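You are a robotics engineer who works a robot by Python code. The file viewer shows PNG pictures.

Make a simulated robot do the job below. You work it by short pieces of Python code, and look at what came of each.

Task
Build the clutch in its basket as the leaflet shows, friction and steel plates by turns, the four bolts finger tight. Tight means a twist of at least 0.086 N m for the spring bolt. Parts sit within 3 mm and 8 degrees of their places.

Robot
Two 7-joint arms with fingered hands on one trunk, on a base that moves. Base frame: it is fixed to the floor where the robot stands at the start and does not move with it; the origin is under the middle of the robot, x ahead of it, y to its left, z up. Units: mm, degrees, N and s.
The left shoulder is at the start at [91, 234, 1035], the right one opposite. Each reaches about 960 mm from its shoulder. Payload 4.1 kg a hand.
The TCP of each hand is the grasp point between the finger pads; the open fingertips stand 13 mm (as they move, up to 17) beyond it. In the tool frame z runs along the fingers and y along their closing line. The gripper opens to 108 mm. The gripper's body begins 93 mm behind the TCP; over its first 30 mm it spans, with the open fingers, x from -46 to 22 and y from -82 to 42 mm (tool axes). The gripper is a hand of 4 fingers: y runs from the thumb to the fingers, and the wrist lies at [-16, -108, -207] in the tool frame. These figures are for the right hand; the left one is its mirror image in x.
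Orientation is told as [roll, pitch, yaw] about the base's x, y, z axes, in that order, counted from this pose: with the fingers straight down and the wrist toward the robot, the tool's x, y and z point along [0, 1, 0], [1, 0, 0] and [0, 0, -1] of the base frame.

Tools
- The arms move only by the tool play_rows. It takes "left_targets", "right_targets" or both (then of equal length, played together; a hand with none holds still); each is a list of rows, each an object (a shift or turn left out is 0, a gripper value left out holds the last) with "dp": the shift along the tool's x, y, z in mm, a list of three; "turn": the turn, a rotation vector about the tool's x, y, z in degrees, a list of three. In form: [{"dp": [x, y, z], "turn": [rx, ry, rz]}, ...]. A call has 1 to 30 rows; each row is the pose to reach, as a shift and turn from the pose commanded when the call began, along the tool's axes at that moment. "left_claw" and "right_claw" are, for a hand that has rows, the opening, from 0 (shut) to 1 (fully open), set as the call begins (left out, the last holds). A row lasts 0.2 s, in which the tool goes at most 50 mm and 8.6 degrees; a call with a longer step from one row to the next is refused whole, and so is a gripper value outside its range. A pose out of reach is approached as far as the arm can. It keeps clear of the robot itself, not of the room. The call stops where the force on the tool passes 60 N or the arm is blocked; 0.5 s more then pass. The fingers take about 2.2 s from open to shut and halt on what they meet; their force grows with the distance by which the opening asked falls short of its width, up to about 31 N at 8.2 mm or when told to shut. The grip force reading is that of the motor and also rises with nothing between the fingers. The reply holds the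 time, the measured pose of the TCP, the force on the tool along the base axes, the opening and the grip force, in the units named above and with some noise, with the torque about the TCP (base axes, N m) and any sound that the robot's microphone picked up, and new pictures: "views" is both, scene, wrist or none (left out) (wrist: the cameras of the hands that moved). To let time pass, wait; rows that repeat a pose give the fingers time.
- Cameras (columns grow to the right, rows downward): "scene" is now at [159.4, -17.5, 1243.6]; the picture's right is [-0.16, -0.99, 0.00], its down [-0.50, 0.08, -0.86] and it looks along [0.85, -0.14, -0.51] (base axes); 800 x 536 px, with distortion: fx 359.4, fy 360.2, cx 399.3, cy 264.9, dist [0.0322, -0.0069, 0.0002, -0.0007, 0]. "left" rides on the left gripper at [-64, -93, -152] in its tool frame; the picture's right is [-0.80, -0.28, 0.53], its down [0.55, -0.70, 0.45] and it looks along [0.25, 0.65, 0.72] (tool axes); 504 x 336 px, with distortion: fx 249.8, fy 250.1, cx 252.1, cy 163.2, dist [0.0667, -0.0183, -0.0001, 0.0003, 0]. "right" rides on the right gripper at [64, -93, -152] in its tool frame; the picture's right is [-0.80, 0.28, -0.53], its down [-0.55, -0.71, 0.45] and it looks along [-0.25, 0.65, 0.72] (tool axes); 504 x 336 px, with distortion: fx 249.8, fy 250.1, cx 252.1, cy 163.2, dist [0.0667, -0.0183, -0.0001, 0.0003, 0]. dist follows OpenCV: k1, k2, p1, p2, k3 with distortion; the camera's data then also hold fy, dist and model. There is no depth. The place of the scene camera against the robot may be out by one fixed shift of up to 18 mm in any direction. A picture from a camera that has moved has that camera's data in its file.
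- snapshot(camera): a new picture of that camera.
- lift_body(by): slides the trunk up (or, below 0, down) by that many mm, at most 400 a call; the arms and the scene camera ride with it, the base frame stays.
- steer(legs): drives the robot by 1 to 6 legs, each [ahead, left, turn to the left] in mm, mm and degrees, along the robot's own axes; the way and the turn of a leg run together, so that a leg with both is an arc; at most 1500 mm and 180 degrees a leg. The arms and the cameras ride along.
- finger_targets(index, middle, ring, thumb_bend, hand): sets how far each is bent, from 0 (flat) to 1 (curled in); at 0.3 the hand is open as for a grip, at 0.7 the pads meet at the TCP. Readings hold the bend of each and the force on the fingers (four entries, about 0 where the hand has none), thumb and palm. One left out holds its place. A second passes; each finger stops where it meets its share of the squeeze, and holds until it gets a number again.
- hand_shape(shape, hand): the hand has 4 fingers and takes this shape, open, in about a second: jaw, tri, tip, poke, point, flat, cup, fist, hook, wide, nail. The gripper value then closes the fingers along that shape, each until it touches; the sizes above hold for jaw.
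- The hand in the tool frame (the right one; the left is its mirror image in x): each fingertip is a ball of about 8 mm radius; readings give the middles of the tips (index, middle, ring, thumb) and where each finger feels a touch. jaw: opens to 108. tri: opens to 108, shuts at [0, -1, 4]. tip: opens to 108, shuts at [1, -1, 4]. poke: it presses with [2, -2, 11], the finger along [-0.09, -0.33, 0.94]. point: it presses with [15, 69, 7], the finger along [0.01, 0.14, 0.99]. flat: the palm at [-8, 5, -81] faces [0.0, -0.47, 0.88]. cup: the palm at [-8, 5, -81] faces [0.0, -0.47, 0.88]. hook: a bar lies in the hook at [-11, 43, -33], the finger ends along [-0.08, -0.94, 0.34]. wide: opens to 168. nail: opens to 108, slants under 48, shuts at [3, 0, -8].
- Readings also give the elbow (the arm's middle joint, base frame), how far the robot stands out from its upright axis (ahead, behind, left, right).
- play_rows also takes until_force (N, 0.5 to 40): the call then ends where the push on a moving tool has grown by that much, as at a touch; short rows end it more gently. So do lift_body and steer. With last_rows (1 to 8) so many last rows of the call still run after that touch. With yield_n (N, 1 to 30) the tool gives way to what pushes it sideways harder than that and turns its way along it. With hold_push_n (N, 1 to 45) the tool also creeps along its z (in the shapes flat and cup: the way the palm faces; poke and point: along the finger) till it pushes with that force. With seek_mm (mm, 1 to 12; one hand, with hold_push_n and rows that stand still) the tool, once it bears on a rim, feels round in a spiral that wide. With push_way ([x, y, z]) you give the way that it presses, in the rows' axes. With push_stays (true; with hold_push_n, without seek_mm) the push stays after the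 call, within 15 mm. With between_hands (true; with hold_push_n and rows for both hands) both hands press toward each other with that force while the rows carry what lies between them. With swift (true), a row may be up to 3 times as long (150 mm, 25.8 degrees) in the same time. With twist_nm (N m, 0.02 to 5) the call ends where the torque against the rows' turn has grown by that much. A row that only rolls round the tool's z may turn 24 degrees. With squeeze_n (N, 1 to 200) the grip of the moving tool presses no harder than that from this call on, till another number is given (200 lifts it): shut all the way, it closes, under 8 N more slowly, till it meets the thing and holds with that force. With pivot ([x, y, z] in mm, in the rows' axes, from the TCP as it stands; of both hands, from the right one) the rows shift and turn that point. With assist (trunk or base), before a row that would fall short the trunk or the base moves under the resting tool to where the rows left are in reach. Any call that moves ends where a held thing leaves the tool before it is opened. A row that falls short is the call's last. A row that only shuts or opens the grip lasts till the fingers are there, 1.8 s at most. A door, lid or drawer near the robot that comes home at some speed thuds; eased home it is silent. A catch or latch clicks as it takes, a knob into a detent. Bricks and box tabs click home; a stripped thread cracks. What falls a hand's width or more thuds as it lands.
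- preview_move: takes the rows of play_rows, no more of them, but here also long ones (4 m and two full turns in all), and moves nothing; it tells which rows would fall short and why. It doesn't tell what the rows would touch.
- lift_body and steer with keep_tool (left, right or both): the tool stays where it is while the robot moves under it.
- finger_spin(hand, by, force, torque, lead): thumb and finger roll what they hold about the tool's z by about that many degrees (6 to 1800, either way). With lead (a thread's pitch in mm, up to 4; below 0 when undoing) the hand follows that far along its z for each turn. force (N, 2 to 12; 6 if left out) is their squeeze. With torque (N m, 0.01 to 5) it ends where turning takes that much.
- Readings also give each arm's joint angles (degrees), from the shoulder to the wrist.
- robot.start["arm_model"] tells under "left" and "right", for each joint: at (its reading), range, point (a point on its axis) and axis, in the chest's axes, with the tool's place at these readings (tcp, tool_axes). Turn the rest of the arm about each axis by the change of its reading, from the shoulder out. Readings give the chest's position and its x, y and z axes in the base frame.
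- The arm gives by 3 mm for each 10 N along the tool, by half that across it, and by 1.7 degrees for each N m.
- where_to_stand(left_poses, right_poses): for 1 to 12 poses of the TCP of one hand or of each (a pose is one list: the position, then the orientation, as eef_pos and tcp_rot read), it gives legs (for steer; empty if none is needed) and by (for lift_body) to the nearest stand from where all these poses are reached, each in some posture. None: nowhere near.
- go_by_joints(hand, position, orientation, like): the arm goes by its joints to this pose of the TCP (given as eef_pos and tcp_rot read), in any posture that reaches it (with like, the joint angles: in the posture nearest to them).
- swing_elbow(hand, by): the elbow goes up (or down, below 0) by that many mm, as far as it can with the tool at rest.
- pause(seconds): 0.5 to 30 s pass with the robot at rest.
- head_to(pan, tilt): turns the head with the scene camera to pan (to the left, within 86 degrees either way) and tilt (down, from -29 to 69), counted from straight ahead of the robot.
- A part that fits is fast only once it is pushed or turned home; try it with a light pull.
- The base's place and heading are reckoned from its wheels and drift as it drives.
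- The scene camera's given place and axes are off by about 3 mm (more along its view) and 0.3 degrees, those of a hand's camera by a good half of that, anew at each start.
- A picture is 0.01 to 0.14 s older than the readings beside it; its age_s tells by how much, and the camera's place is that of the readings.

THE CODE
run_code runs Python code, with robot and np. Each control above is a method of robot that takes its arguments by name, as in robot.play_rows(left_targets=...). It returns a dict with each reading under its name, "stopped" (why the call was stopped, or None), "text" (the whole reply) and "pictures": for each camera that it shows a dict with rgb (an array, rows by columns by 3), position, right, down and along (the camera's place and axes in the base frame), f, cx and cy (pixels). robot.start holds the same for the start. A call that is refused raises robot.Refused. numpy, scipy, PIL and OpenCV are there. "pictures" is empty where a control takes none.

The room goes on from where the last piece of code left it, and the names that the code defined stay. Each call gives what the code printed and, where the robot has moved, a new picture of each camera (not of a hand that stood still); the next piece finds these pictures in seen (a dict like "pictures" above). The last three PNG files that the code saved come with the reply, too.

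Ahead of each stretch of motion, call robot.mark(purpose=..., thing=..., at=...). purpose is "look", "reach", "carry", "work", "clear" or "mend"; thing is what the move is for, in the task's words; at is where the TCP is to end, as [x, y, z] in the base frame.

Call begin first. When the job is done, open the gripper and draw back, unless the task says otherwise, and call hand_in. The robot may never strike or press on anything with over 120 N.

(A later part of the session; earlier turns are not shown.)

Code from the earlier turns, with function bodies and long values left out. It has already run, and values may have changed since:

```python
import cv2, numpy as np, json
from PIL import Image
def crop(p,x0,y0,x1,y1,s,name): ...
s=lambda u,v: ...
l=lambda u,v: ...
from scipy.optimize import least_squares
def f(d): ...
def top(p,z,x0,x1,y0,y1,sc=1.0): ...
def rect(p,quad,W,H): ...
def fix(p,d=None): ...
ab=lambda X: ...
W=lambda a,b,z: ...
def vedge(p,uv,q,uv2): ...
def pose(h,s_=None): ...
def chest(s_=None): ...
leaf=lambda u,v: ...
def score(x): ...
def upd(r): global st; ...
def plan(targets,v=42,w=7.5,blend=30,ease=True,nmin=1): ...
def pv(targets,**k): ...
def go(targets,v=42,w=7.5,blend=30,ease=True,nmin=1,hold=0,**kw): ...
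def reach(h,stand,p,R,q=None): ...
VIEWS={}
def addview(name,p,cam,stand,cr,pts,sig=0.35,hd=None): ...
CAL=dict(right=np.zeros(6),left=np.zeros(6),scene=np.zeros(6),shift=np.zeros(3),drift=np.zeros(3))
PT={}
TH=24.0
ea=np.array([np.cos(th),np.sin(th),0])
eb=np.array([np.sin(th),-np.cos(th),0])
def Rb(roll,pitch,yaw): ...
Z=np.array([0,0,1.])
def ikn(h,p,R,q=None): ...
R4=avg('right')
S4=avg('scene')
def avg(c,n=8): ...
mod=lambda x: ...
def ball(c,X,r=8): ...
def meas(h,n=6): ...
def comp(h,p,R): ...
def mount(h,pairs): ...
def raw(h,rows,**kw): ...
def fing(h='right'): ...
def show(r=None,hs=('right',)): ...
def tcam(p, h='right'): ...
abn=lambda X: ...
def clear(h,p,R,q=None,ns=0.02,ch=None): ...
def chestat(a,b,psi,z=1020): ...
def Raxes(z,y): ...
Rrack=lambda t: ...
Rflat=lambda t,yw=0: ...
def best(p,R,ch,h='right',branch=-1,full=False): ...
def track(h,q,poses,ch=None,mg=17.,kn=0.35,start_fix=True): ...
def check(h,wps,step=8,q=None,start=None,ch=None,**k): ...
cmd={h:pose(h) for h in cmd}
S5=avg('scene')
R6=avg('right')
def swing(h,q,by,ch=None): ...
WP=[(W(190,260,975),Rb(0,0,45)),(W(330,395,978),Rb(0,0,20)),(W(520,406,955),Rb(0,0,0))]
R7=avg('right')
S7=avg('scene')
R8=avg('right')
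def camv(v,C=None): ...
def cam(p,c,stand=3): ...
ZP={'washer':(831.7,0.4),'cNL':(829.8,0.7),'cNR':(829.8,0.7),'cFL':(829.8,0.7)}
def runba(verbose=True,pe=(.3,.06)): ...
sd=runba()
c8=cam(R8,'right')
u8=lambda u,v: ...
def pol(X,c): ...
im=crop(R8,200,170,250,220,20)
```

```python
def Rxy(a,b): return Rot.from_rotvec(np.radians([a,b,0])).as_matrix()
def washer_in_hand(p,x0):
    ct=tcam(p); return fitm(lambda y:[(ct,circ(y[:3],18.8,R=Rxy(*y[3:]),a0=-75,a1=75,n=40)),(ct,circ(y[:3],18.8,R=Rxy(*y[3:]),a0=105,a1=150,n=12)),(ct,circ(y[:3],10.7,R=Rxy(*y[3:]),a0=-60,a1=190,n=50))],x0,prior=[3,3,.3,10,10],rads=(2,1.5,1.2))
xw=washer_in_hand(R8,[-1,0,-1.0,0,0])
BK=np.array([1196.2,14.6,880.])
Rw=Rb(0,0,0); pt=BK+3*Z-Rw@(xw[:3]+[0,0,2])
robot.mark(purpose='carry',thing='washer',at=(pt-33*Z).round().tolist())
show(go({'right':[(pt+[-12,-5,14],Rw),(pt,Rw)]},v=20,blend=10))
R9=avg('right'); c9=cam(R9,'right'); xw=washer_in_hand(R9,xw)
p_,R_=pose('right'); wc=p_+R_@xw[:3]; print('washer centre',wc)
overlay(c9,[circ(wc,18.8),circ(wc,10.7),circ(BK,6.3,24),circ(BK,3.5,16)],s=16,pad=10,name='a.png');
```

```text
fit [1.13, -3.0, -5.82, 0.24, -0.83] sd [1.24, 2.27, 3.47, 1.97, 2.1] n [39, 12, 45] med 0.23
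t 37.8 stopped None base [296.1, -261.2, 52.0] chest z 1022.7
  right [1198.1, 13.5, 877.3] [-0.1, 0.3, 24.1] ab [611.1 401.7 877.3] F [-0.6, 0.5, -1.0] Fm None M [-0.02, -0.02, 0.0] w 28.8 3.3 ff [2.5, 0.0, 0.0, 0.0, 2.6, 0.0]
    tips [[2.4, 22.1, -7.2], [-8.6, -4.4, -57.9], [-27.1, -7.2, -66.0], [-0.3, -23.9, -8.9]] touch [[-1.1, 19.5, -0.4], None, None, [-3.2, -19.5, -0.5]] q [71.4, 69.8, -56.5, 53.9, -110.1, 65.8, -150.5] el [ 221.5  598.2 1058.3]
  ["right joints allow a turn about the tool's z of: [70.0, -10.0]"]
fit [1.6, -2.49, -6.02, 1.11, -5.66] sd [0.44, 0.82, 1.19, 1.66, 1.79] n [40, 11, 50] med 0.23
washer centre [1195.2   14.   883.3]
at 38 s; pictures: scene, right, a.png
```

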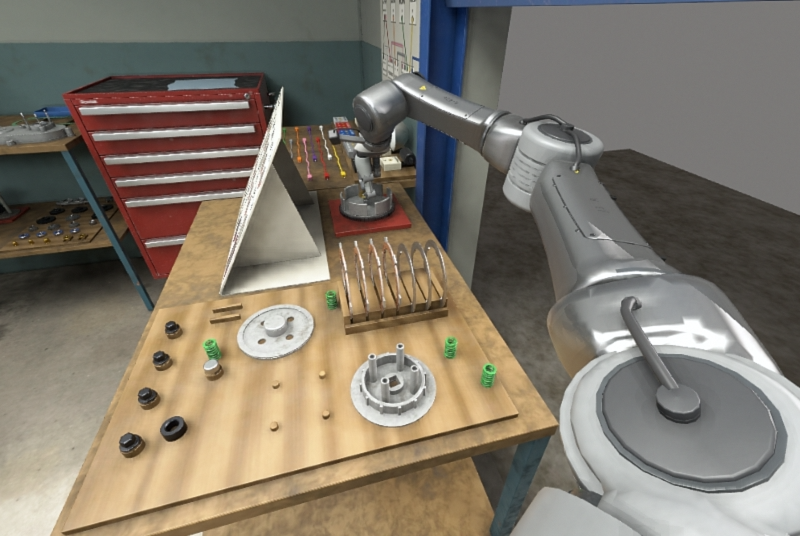

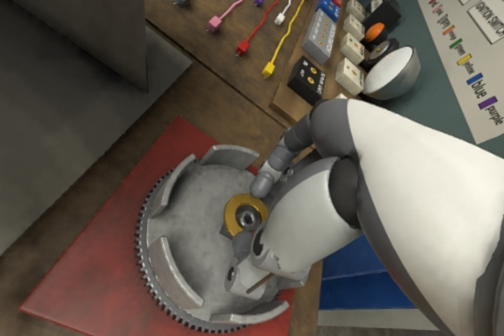

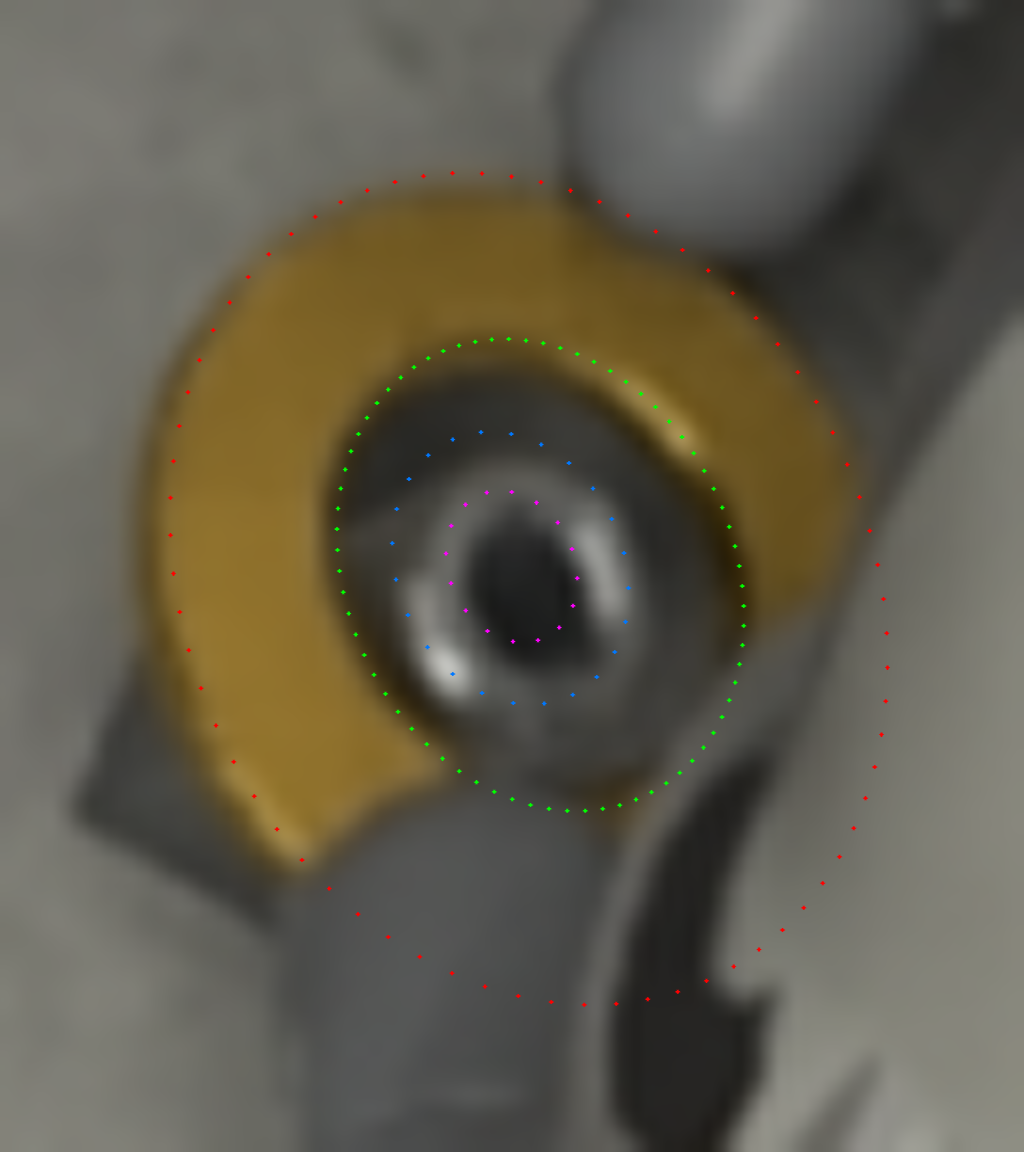

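```python
def fitm(model,x0,rads=(3,2,1.3),prior=None,minG=6,verbose=True,fs=0.3):
    x0=np.array(x0,float);x=x0.copy()
    for rad in rads:
        E=[edges(m[0],m[1],tang(m[1]),rad,minG,*m[2:]) for m in model(x)]
        def f(y):
            r=np.concatenate([((proj(m[0],m[1])-e)*n).sum(1)[ok] for m,(e,n,ok) in zip(model(y),E)])
            r=np.sign(r)*np.sqrt(np.log1p((r/fs)**2))*0.5
            return np.r_[r,(y-x0)/np.array(prior)] if prior is not None else r
        so=least_squares(f,x);x=so.x
    if verbose:
        sd=np.sqrt(np.diag(np.linalg.pinv(so.jac.T@so.jac)))
        print('fit',np.round(x,2).tolist(),'sd',np.round(sd,2).tolist(),'n',[int(e[2].sum()) for e in E],'med',round(float(np.median(fs*np.sqrt(np.expm1((2*so.fun[:sum(e[2].sum() for e in E)])**2)))),2))
    return x
def darkc(p,uv,r=4.,lo=0.5):
    # centre of a dark blob
    s_=8;x0,y0=int(uv[0]-r-2),int(uv[1]-r-2);n=int(2*r+6);im=crop(p,x0,y0,x0+n,y0+n,s_).astype(float).mean(2)
    yy,xx=np.mgrid[:n*s_,:n*s_];u,v=un(xx,yy,x0,y0,s_);c=np.array(uv,float)
    for k in range(3):
        m=np.hypot(u-c[0],v-c[1])<r;t=im[m].min()+lo*(np.percentile(im[m],70)-im[m].min());w=np.clip((t-im)/4+.5,0,1)*m;c=np.array([(w*u).sum(),(w*v).sum()])/w.sum()
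    return c
ct=tcam(R9)
xw=fitm(lambda y:[(ct,circ(y[:3],y[3],a0=-75,a1=60,n=40)),(ct,circ(y[:3],y[3],a0=110,a1=150,n=12)),(ct,circ(y[:3],y[4],a0=-60,a1=190,n=50))],[-1,0,-0.6,18.8,10.5],prior=[3,3,.05,.5,.5],rads=(2,1.5,1.2))
u8_=darkc(R8,u8(656,641),4); u9=darkc(R9,proj(c9,BK)[0]+[0.8,1.2],6); print(u8_,u9)
X,e=tri((c8,*u8_),(c9,*u9)); print(X,e, onz(c8,*u8_,879.5),onz(c9,*u9,879.5))
# washer centre through the same camera
def viacam(p,c,h='right'):
    # tool pose implied by the picture's own camera pose
    t,A=CAM[h]; u,_,v=np.linalg.svd(Rof(p).T@A); R=u@v; return np.array(p['position'])-R@t,R
print(viacam(R9,c9)[0],p_,viacam(R8,c8)[0])
pv_,Rv=viacam(R9,c9); wc=pv_+Rv@xw[:3]; print('washer',wc)
overlay(c9,[circ(wc,xw[3]),circ(wc,xw[4]),circ(X,6.3,24),circ(X,3.5,16)],s=16,pad=10,name='a.png');
```

```text
fit [-0.41, 0.24, -0.6, 19.34, 10.87] sd [0.14, 0.13, 0.05, 0.13, 0.13] n [39, 11, 43] med 0.28
[231.4 188. ] [247.6 219.2]
[1189.9   14.1  888.7] [0.2, 0.2] [1197.    14.2  879.5] [1196.1   12.7  879.5]
[1198.4   13.8  876.7] [1198.1   13.5  877.3] [1154.5  -10.6  929.3]
washer [1198.8   13.5  877.3]
at 38 s; pictures: a.png
```

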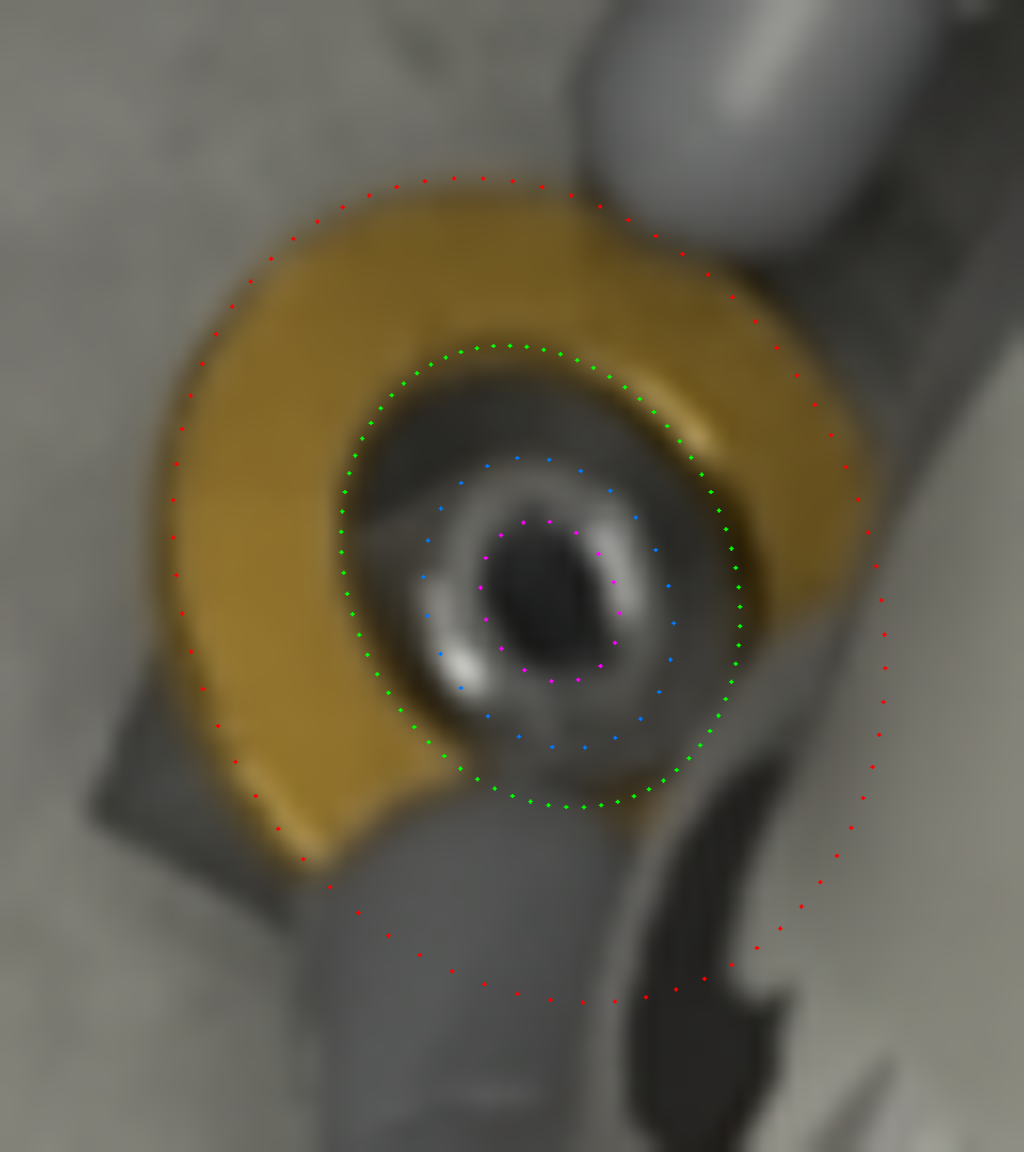

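```python
p0=cmd['right'][0]; d=np.array([-2.5,-0.7,0])
r=go({'right':[(p0+d-4*Z,Rw),(p0+d-30*Z,Rw)]},v=4,blend=0,ease=False,until_force=1.8); show(r)
R10=avg('right'); crop(R10,200,170,290,260,11,'a.png');
```

```text
t 39.6 stopped stopped in row 6 (right hand): the force on the tool changed by as much as was asked; the commanded pose now lies on the row's line, as far along as the tool got base [296.1, -261.2, 52.0] chest z 1022.7
  right [1197.7, 13.0, 863.1] [-0.1, 0.2, 24.1] ab [610.5 402.  863.1] F [-0.5, -1.4, 1.7] Fm None M [0.0, -0.02, -0.02] w 29.4 2.7 ff [2.0, 0.0, 0.0, 0.0, 3.4, 0.0]
    tips [[0.9, 21.3, -7.9], [-8.6, -4.4, -57.9], [-27.1, -7.2, -66.0], [-0.3, -23.9, -8.9]] touch [[0.8, 18.1, -0.2], None, None, [1.3, -18.5, -1.1]] q [69.9, 70.0, -56.7, 55.1, -110.4, 64.5, -149.4] el [ 220.   602.2 1053.4]
  ["right joints allow a turn about the tool's z of: [70.0, -10.0]", "stopped in row 6 (right hand): the force on the tool changed by as much as was asked; the commanded pose now lies on the row's line, as far along as the tool got"]
at 40 s; pictures: scene, right, a.png
```

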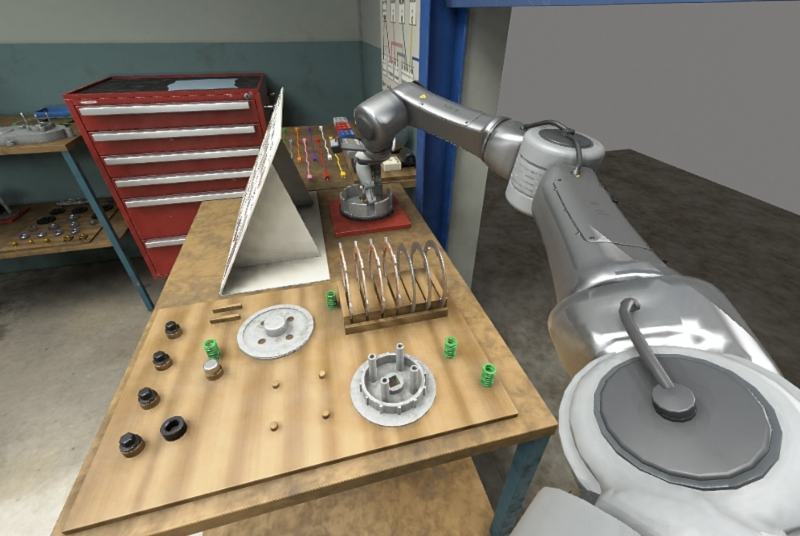

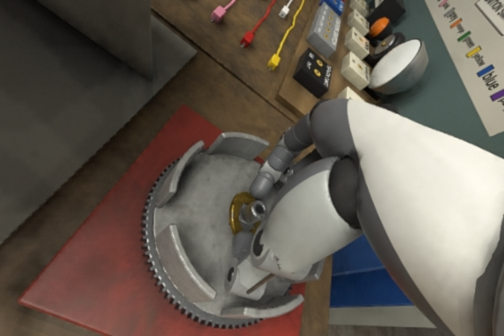

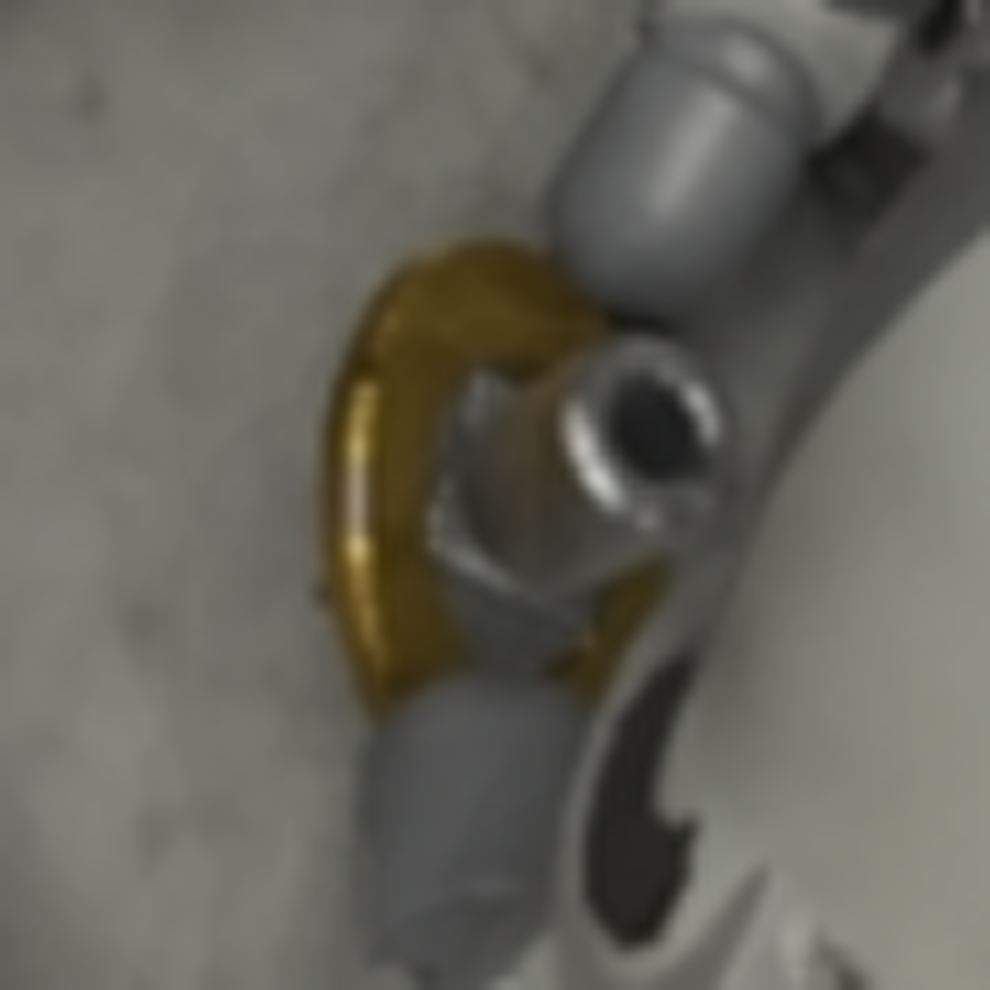

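```python
c10=cam(R10,'right'); ct=tcam(R10)
xw2=fitm(lambda y:[(ct,circ(y[:3],19.2,R=Rxy(*y[3:]),a0=-65,a1=65,n=40)),(ct,circ(y[:3],10.8,R=Rxy(*y[3:]),a0=-50,a1=70,n=20))],[0,0,-0.6,0,28],prior=[1.5,.5,.5,2,15],rads=(2,1.5,1.2))
pv_,Rv=viacam(R10,c10); print('via cam',pv_,'read',pose('right')[0]); wc=pv_+Rv@xw2[:3]; print('washer',wc,ab(wc))
u10=darkc(R10,un(660,428,200,170,11),6)
for z in(878,880,882): print(z,'shaft',ab(onz(c10,*u10,z)),ab(onz(c9,*u9,z)),ab(onz(c8,*u8_,z)))
print(ab(tri((c10,*u10),(c9,*u9),(c8,*u8_))[0]),tri((c10,*u10),(c9,*u9),(c8,*u8_))[1])
for z in(864,866,868): print(z,[ab(onz(c10,*un(*q,200,170,11),z))[:2] for q in[(432,542),(482,374),(592,636)]],[ab(onz(c8,*un(*q,200,170,20),z))[:2] for q in[(335,503),(450,310)]])
for z in(847,849,851): print(z,[ab(onz(c8,*un(*q,200,170,20),z))[:2] for q in[(240,600),(440,735)]],ab(onz(c9,*un(75,810,*(np.floor(proj(c9,circ(np.array([1195.2,14,883.3]),18.8)).min(0)-10)),16),z))[:2])
overlay(c10,[circ(wc,19.2,R=Rv@Rxy(*xw2[3:])),circ(wc,10.8,R=Rv@Rxy(*xw2[3:]))],box=(215,175,285,250),s=14,name='a.png');
```

```text
fit [-0.14, 0.05, -0.64, 1.79, 24.28] sd [0.33, 0.34, 0.43, 0.9, 1.8] n [31, 17] med 0.13
via cam [1194.8   11.8  862.4] read [1197.7   13.   863.1]
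washer [1194.9   11.7  863.1] [607.4 402.  863.1]
878 shaft [609. 402. 878.] [609.8 402.2 878. ] [611.3 401.  878. ]
880 shaft [607.7 401.1 880. ] [608.6 401.3 880. ] [609.9 400.4 880. ]
882 shaft [606.4 400.1 882. ] [607.5 400.5 882. ] [608.6 399.8 882. ]
[604.9 398.6 885.9] [1.0, 0.2, 0.8]
864 [array([602. , 395.8]), array([614.9, 394.9]), array([602.3, 408.9])] [array([603.9, 393.2]), array([617.6, 394.3])]
866 [array([600.9, 395. ]), array([613.6, 394.1]), array([601.1, 407.9])] [array([602.6, 392.7]), array([616.3, 393.8])]
868 [array([599.7, 394.2]), array([612.4, 393.4]), array([600., 407.])] [array([601.4, 392.3]), array([614.9, 393.4])]
847 [array([606. , 394.9]), array([605.3, 408.3])] [604.3 395.8]
849 [array([604.8, 394.4]), array([604.2, 407.7])] [603.4 395.2]
851 [array([603.7, 394. ]), array([603. , 407.2])] [602.5 394.5]
at 40 s; pictures: a.png
```

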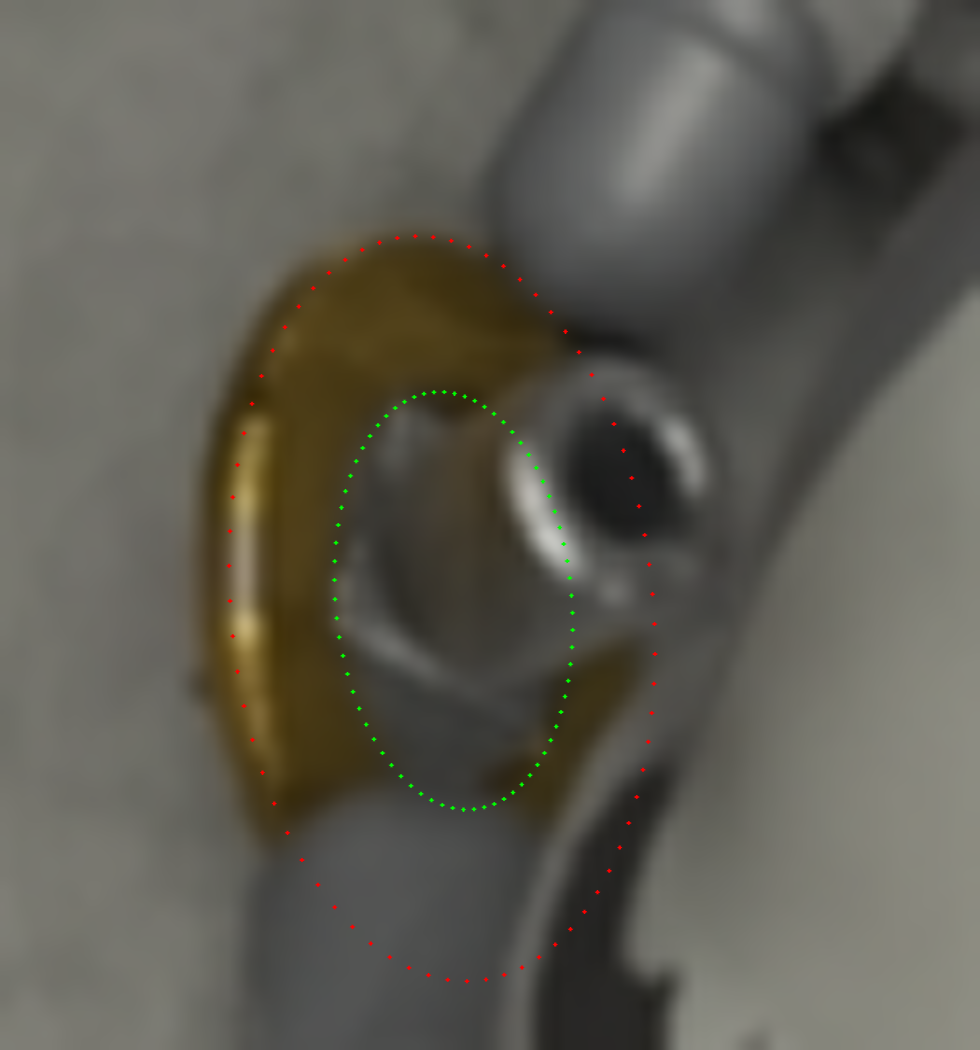

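```python
for i in range(2):
    r=upd(robot.pause(seconds=0.5)); s1=robot.snapshot(camera='right'); p=s1['pictures']['right']; pv_,Rv=viacam(p,None)
    print(r['t'],r['right_eef_pos'],r['right_tcp_rot'],r['right_mean force'],'cam',pv_,rpyof(Rv),p['position'],p['age_s'],s1['taken'],darkc(p,u10,6).round(2).tolist(),r['right_joint angles'])
print(u10.round(2).tolist())
print(s1['text'])
```

```text
40.1 [1197.7, 13.0, 863.1] [-0.1, 0.2, 24.1] [-0.41, -1.06, 0.93] cam [1194.8   11.8  862.4] [-0.2  0.2 24. ] [1084.    33.  1014.5] 0.034  [258.98, 209.04] [69.9, 70.0, -56.7, 55.1, -110.4, 64.5, -149.4]
40.6 [1197.7, 13.0, 863.1] [-0.1, 0.2, 24.1] [-0.93, -1.44, 0.71] cam [1194.8   11.8  862.4] [-0.2  0.2 24. ] [1084.    33.  1014.5] 0.044  [259.02, 209.05] [69.9, 70.0, -56.7, 55.1, -110.4, 64.5, -149.4]
[258.98, 208.96]
taken
at 41 s; pictures: scene
```

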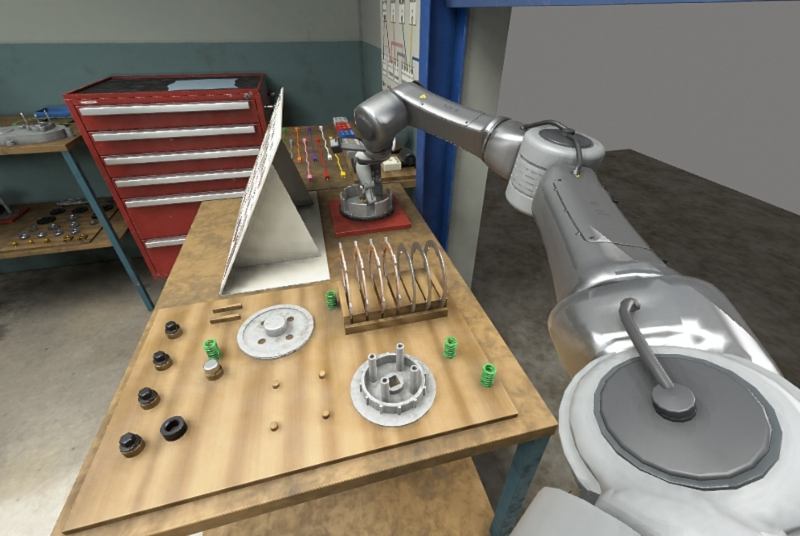

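```python
def go(targets,v=42,w=7.5,blend=30,ease=True,nmin=1,hold=0,**kw):
    rows=plan(targets,v,w,blend,ease,nmin)
    for h in rows: rows[h]=rows[h]+[rows[h][-1]]*hold
    n=len(list(rows.values())[0])
    for i in range(0,n,30):
        r=upd(robot.play_rows(**{h+'_targets':torows(*cmd[h],x[i:i+30]) for h,x in rows.items()},**kw))
        for h in rows:
            seg=[cmd[h]]+rows[h][i:i+30]; pm,Rm=pose(h)
            if r['stopped']:
                # nearest point on the commanded line
                dense=sample(seg,0.3,0.1,ease=False) if np.sum([np.linalg.norm(a[0]-b[0]) for a,b in zip(seg,seg[1:])])<150 else seg
                j=int(np.argmin([np.linalg.norm(p-pm)+100*Rot.from_matrix(R.T@Rm).magnitude() for p,R in dense])); cmd[h]=dense[j]
                if np.linalg.norm(cmd[h][0]-pm)>4: cmd[h]=(pm,Rm)
            else:
                cmd[h]=seg[-1]
                if 'hold_push_n' in kw or 'yield_n' in kw or np.linalg.norm(pm-cmd[h][0])>6: cmd[h]=(pm,Rm)
        if r['stopped']: break
    return r
cmd['right']=(np.array([1196.9,14.1,862.8]),Rw)
p0=cmd['right'][0]; d=-1.6*eb-0.3*ea
robot.mark(purpose='mend',thing='washer',at=(p0+d-12*Z).round().tolist())
r=go({'right':[(p0+d+0.5*Z,Rw),(p0+d-17*Z,Rw)]},v=2.5,blend=0,ease=False,until_force=2.2); show(r)
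R11=avg('right',4); crop(R11,200,170,290,260,11,'a.png');
```

```text
t 41.6 stopped stopped in row 2 (right hand): the force on the tool changed by as much as was asked; the commanded pose now lies on the row's line, as far along as the tool got base [296.1, -261.2, 52.0] chest z 1022.7
  right [1194.8, 12.3, 862.7] [-0.1, 0.2, 24.1] ab [607.6 401.4 862.7] F [0.6, -1.6, 0.9] Fm None M [0.0, -0.01, 0.0] w 29.4 3.5 ff [2.7, 0.1, 0.0, 0.1, 4.3, 0.1]
    tips [[0.9, 21.3, -7.9], [-10.0, -5.2, -57.9], [-27.1, -7.2, -66.0], [-0.3, -23.9, -8.9]] touch [[1.2, 18.8, 0.6], None, None, [0.1, -19.5, -0.3]] q [69.9, 70.0, -56.7, 55.2, -110.4, 64.5, -149.3] el [ 220.   602.2 1053.4]
  ["right joints allow a turn about the tool's z of: [70.0, -10.0]", "stopped in row 2 (right hand): the force on the tool changed by as much as was asked; the commanded pose now lies on the row's line, as far along as the tool got"]
at 42 s; pictures: scene, a.png
```

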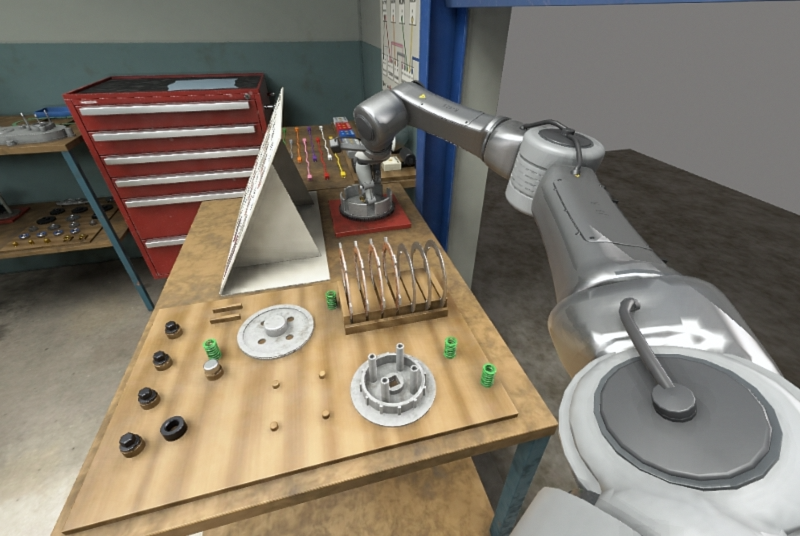

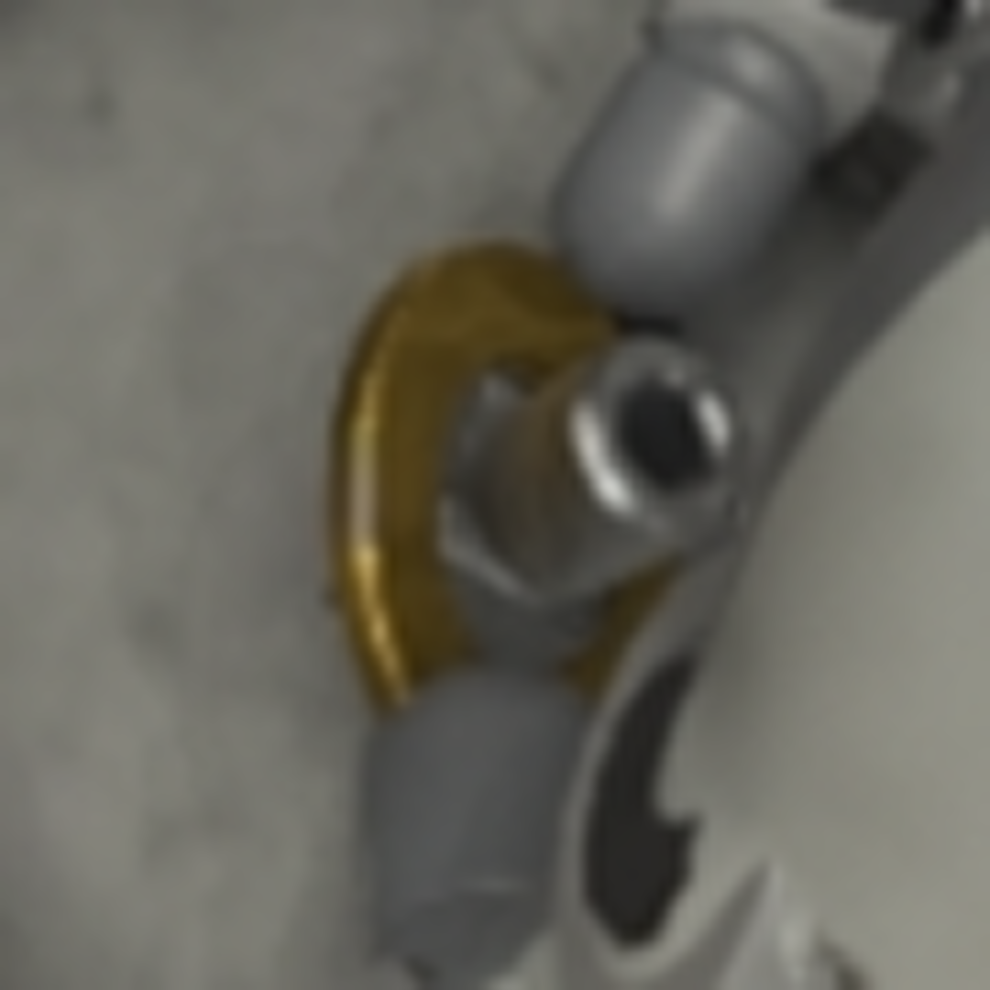

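```python
robot.mark(purpose='clear',thing='washer',at=cmd['right'][0].round().tolist())
r=raw('right',[dict(dp=[0,0,0])]*3,right_claw=0.40); show(r)
R11=avg('right',4); crop(R11,190,170,290,270,10,'a.png');
```

```text
t 43.1 stopped None base [296.1, -261.2, 52.0] chest z 1022.7
  right [1194.8, 13.5, 864.2] [-0.1, 0.2, 24.1] ab [608.  400.3 864.2] F [-0.1, -0.1, 0.6] Fm [-0.02, -0.25, 0.44] M [0.02, -0.01, -0.02] w 42.8 0.0 ff [0.1, 0.1, 0.0, 0.1, 0.1, 0.1]
    tips [[0.4, 29.2, -8.3], [-10.4, -4.7, -51.6], [-27.0, -8.3, -59.7], [-0.7, -29.8, -9.1]] touch None q [70.0, 70.0, -56.8, 55.3, -110.5, 64.6, -149.1] el [ 220.   602.2 1053.4]
  ["right joints allow a turn about the tool's z of: [70.0, -10.0]"]
at 43 s; pictures: scene, right, a.png
```

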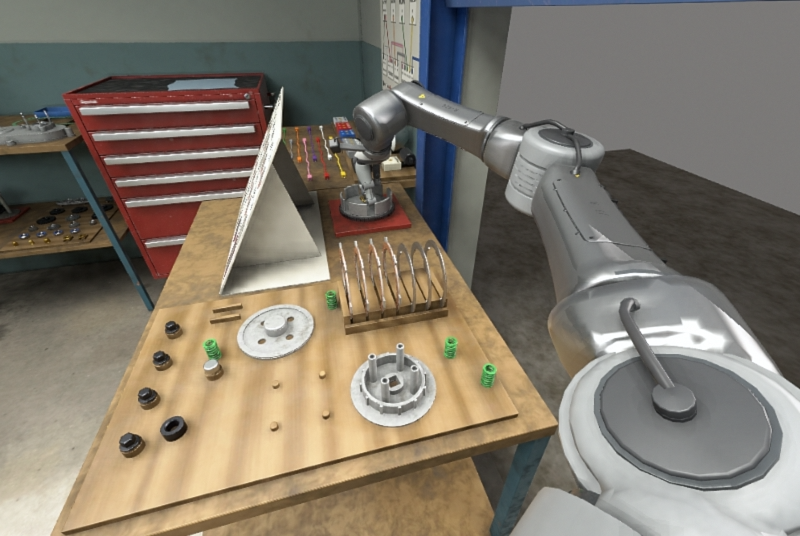

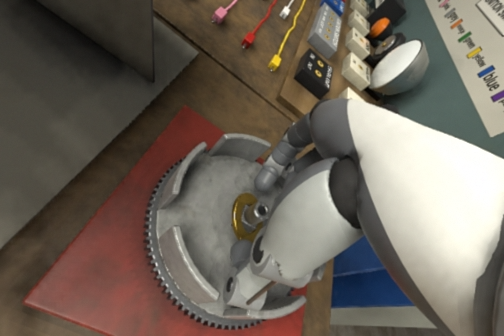

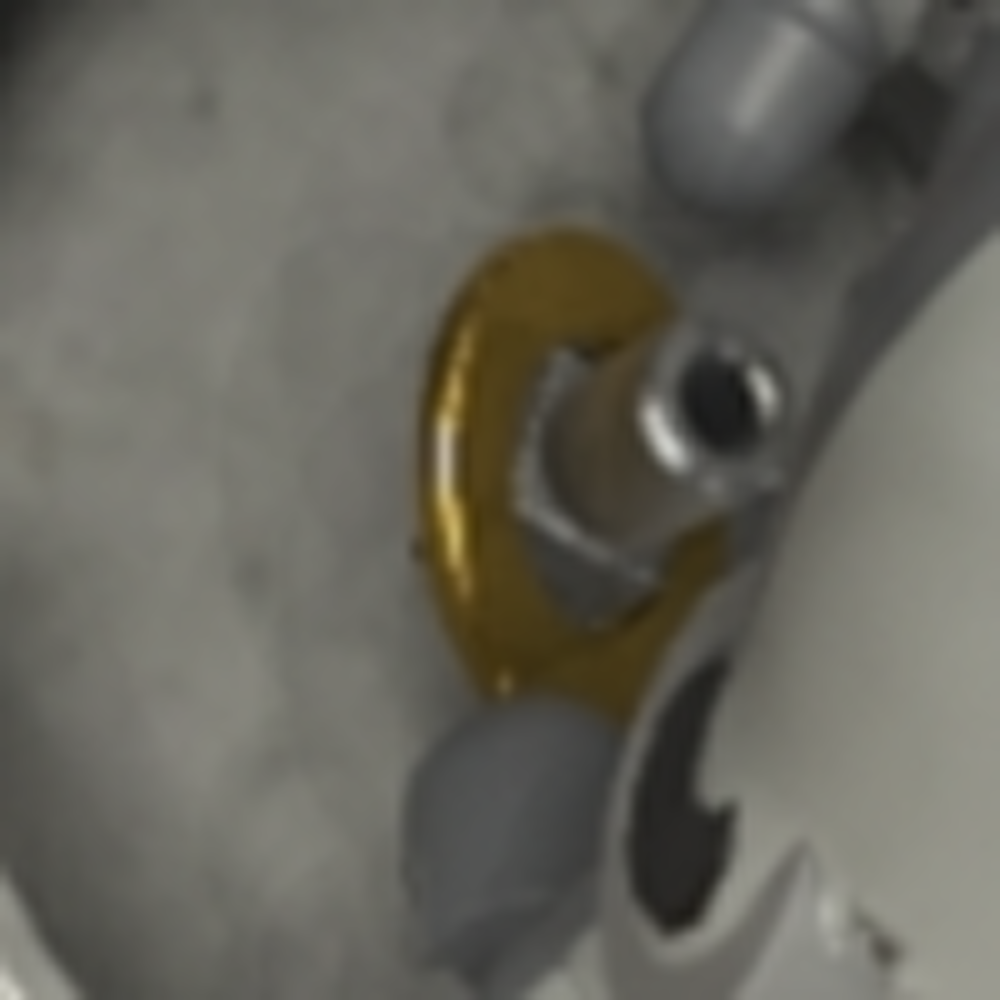

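```python
ct=tcam(R11)
xw2=fitm(lambda y:[(ct,circ(y[:3],19.2,R=Rxy(*y[3:]),a0=-75,a1=80,n=40)),(ct,circ(y[:3],10.8,R=Rxy(*y[3:]),a0=-120,a1=70,n=30))],[-1,0,-0.6,0,25],prior=[1.5,1.5,1,5,15],rads=(2,1.5,1.2))
u11=darkc(R11,un(718,402,190,170,10),6); print('shaft in tool',[onz(ct,*u11,z) for z in(-19,-17,-15)])
robot.mark(purpose='mend',thing='washer',at=(cmd['right'][0]-16*eb+8*Z).round().tolist())
r=raw('right',[dict(dp=[1,0,-7]),dict(dp=[9,0,-12]),dict(dp=[15.5,0,-12])]); 
r=raw('right',[dict(dp=[0,0,0])],right_claw=0.08); show(r)
R12=avg('right',4); crop(R12,190,170,300,270,10,'a.png');
```

```text
fit [-2.06, 0.23, -0.79, 2.37, 23.99] sd [0.38, 0.57, 0.87, 0.86, 1.23] n [31, 28] med 0.17
shaft in tool [array([ -0.7,  -0.4, -19. ]), array([ -1.6,   0.9, -17. ]), array([ -2.6,   2.3, -15. ])]
t 46.0 stopped None base [296.1, -261.2, 52.0] chest z 1022.7
  right [1190.5, 26.7, 875.0] [-0.1, 0.2, 24.1] ab [609.5 386.5 875. ] F [-0.5, -0.1, 0.5] Fm [0.06, 0.08, 0.04] M [-0.02, 0.01, -0.04] w 9.1 0.1 ff [0.1, 0.1, 0.0, 0.0, 0.0, 0.0]
    tips [[2.5, 11.8, -5.9], [-9.2, -3.9, -51.4], [-27.0, -8.3, -59.7], [0.6, -13.4, -8.4]] touch None q [72.0, 68.7, -57.1, 54.4, -111.2, 66.1, -148.7] el [ 219.1  587.8 1060.9]
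  ["right joints allow a turn about the tool's z of: [70.0, -10.0]"]
at 46 s; pictures: scene, right, a.png
```

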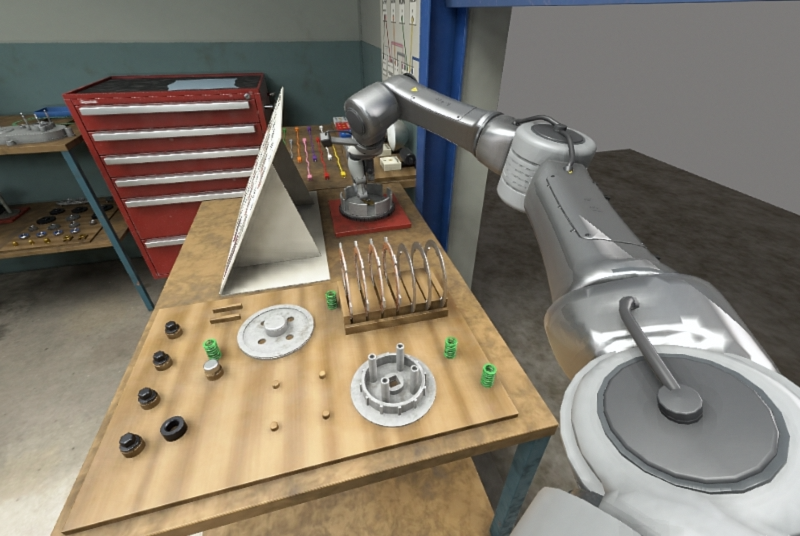

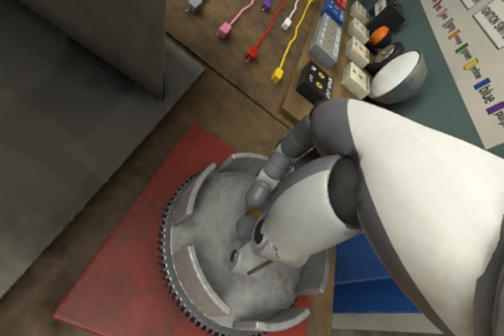

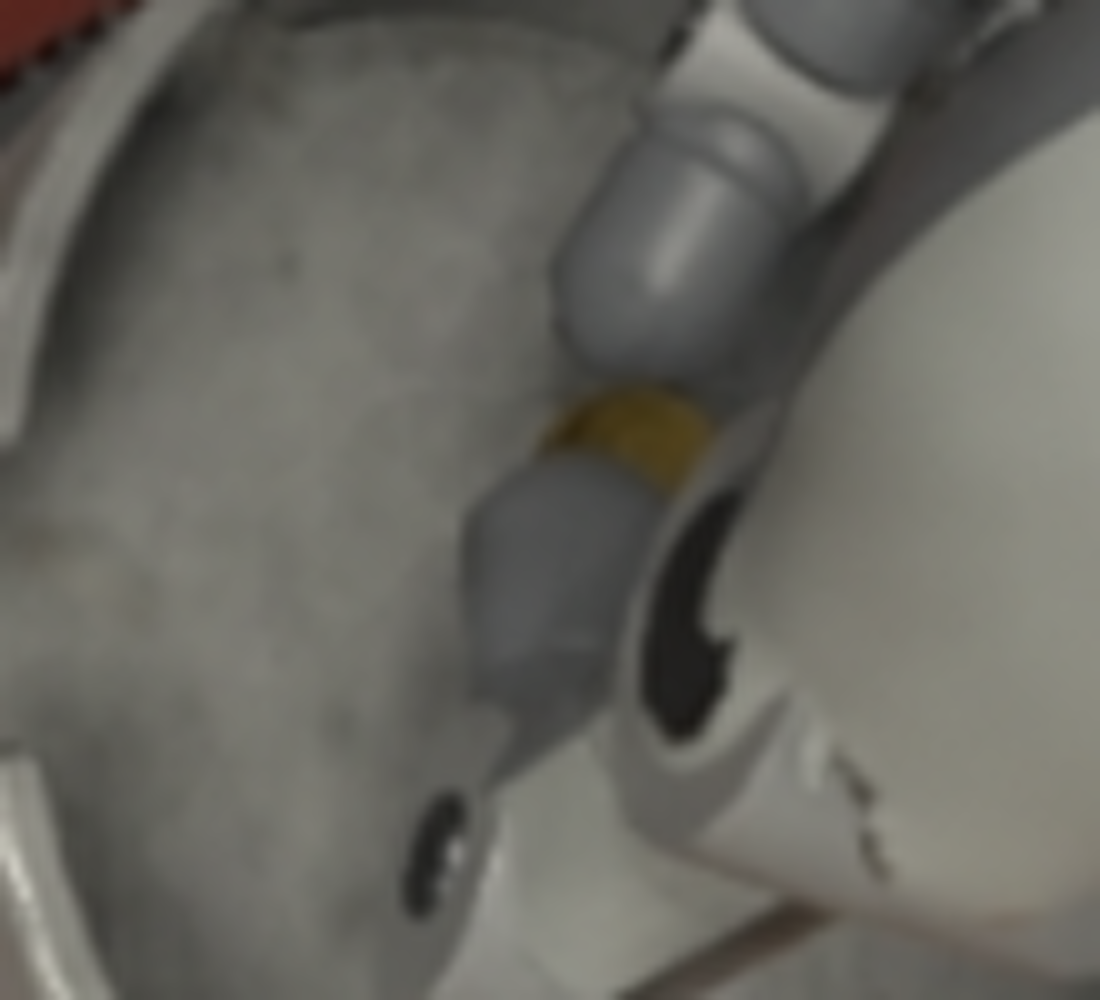

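```python
rows=[dict(dp=p) for p in[[-4,0,1],[-4.5,0,3.5],[-3.7,0,5],[-2.8,0,6.3],[-1.9,0,7.4],[-1,0,8.3],[0,0,8.8],[1.2,0,9],[2.2,0,9]]]
r=raw('right',rows,until_force=5); show(r)
R12=avg('right',4); S12=avg('scene',4); tile([crop(R12,190,170,300,270,8),crop(S12,335,165,400,225,12)],'a.png');
```

```text
t 48.3 stopped None base [296.1, -261.2, 52.0] chest z 1022.7
  right [1188.2, 29.5, 866.3] [-0.1, 0.2, 24.1] ab [608.5 383.  866.3] F [-0.2, -0.1, 0.3] Fm None M [0.05, -0.02, 0.0] w 7.3 0.0 ff [0.0, 0.0, 0.0, 0.0, 0.0, 0.0]
    tips [[2.5, 11.8, -5.9], [-9.2, -3.9, -51.4], [-27.0, -8.3, -59.7], [0.6, -13.3, -8.1]] touch None q [71.5, 68.3, -57.3, 54.7, -111.5, 65.5, -147.9] el [ 223.   587.1 1057.7]
  ["right joints allow a turn about the tool's z of: [70.0, -10.0]"]
at 48 s; pictures: scene, right, a.png
```

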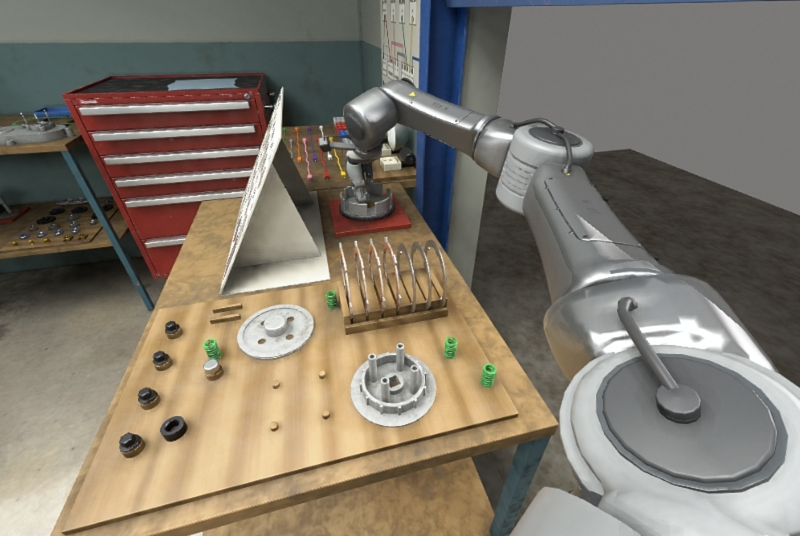

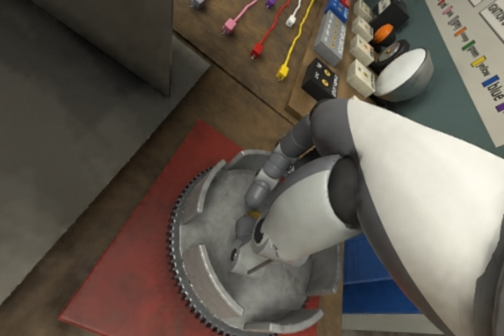

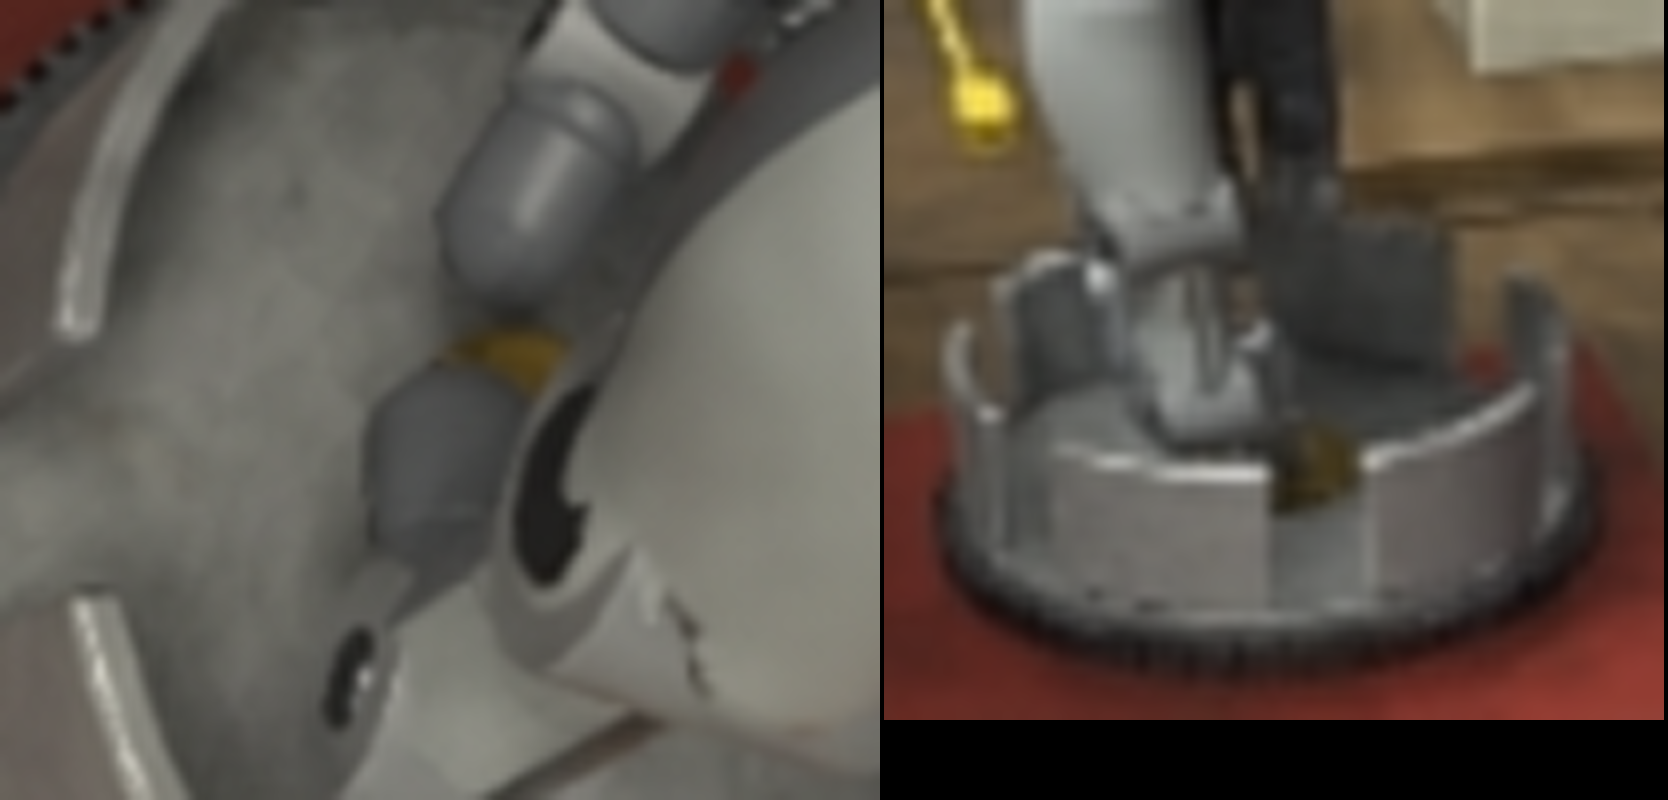

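```python
robot.mark(purpose='clear',thing='washer',at=W(575,405,915).round().tolist())
p0=cmd['right'][0]
show(go({'right':[(p0+25*Z,Rw),(W(578,408,908),Rw)]},v=25,blend=10))
R13=avg('right'); S13=avg('scene',4); tile([crop(R13,180,150,280,250,9),crop(S13,335,165,400,225,10)],'a.png');
```

```text
t 49.4 stopped None base [296.1, -261.2, 52.0] chest z 1022.7
  right [1171.6, -5.9, 908.6] [-0.1, 0.1, 24.1] ab [579.  408.6 908.6] F [0.4, 0.0, 0.7] Fm None M [-0.01, -0.01, 0.01] w 7.3 0.1 ff [0.0, 0.0, 0.1, 0.1, 0.1, 0.1]
    tips [[2.7, 13.1, -6.7], [-9.2, -3.9, -51.4], [-27.0, -8.3, -59.7], [0.6, -13.3, -8.1]] touch None q [71.9, 75.5, -56.4, 63.8, -109.3, 69.4, -145.9] el [ 205.4  624.2 1079.8]
  ["right joints allow a turn about the tool's z of: [90.0, -10.0]"]
at 49 s; pictures: scene, right, a.png
```

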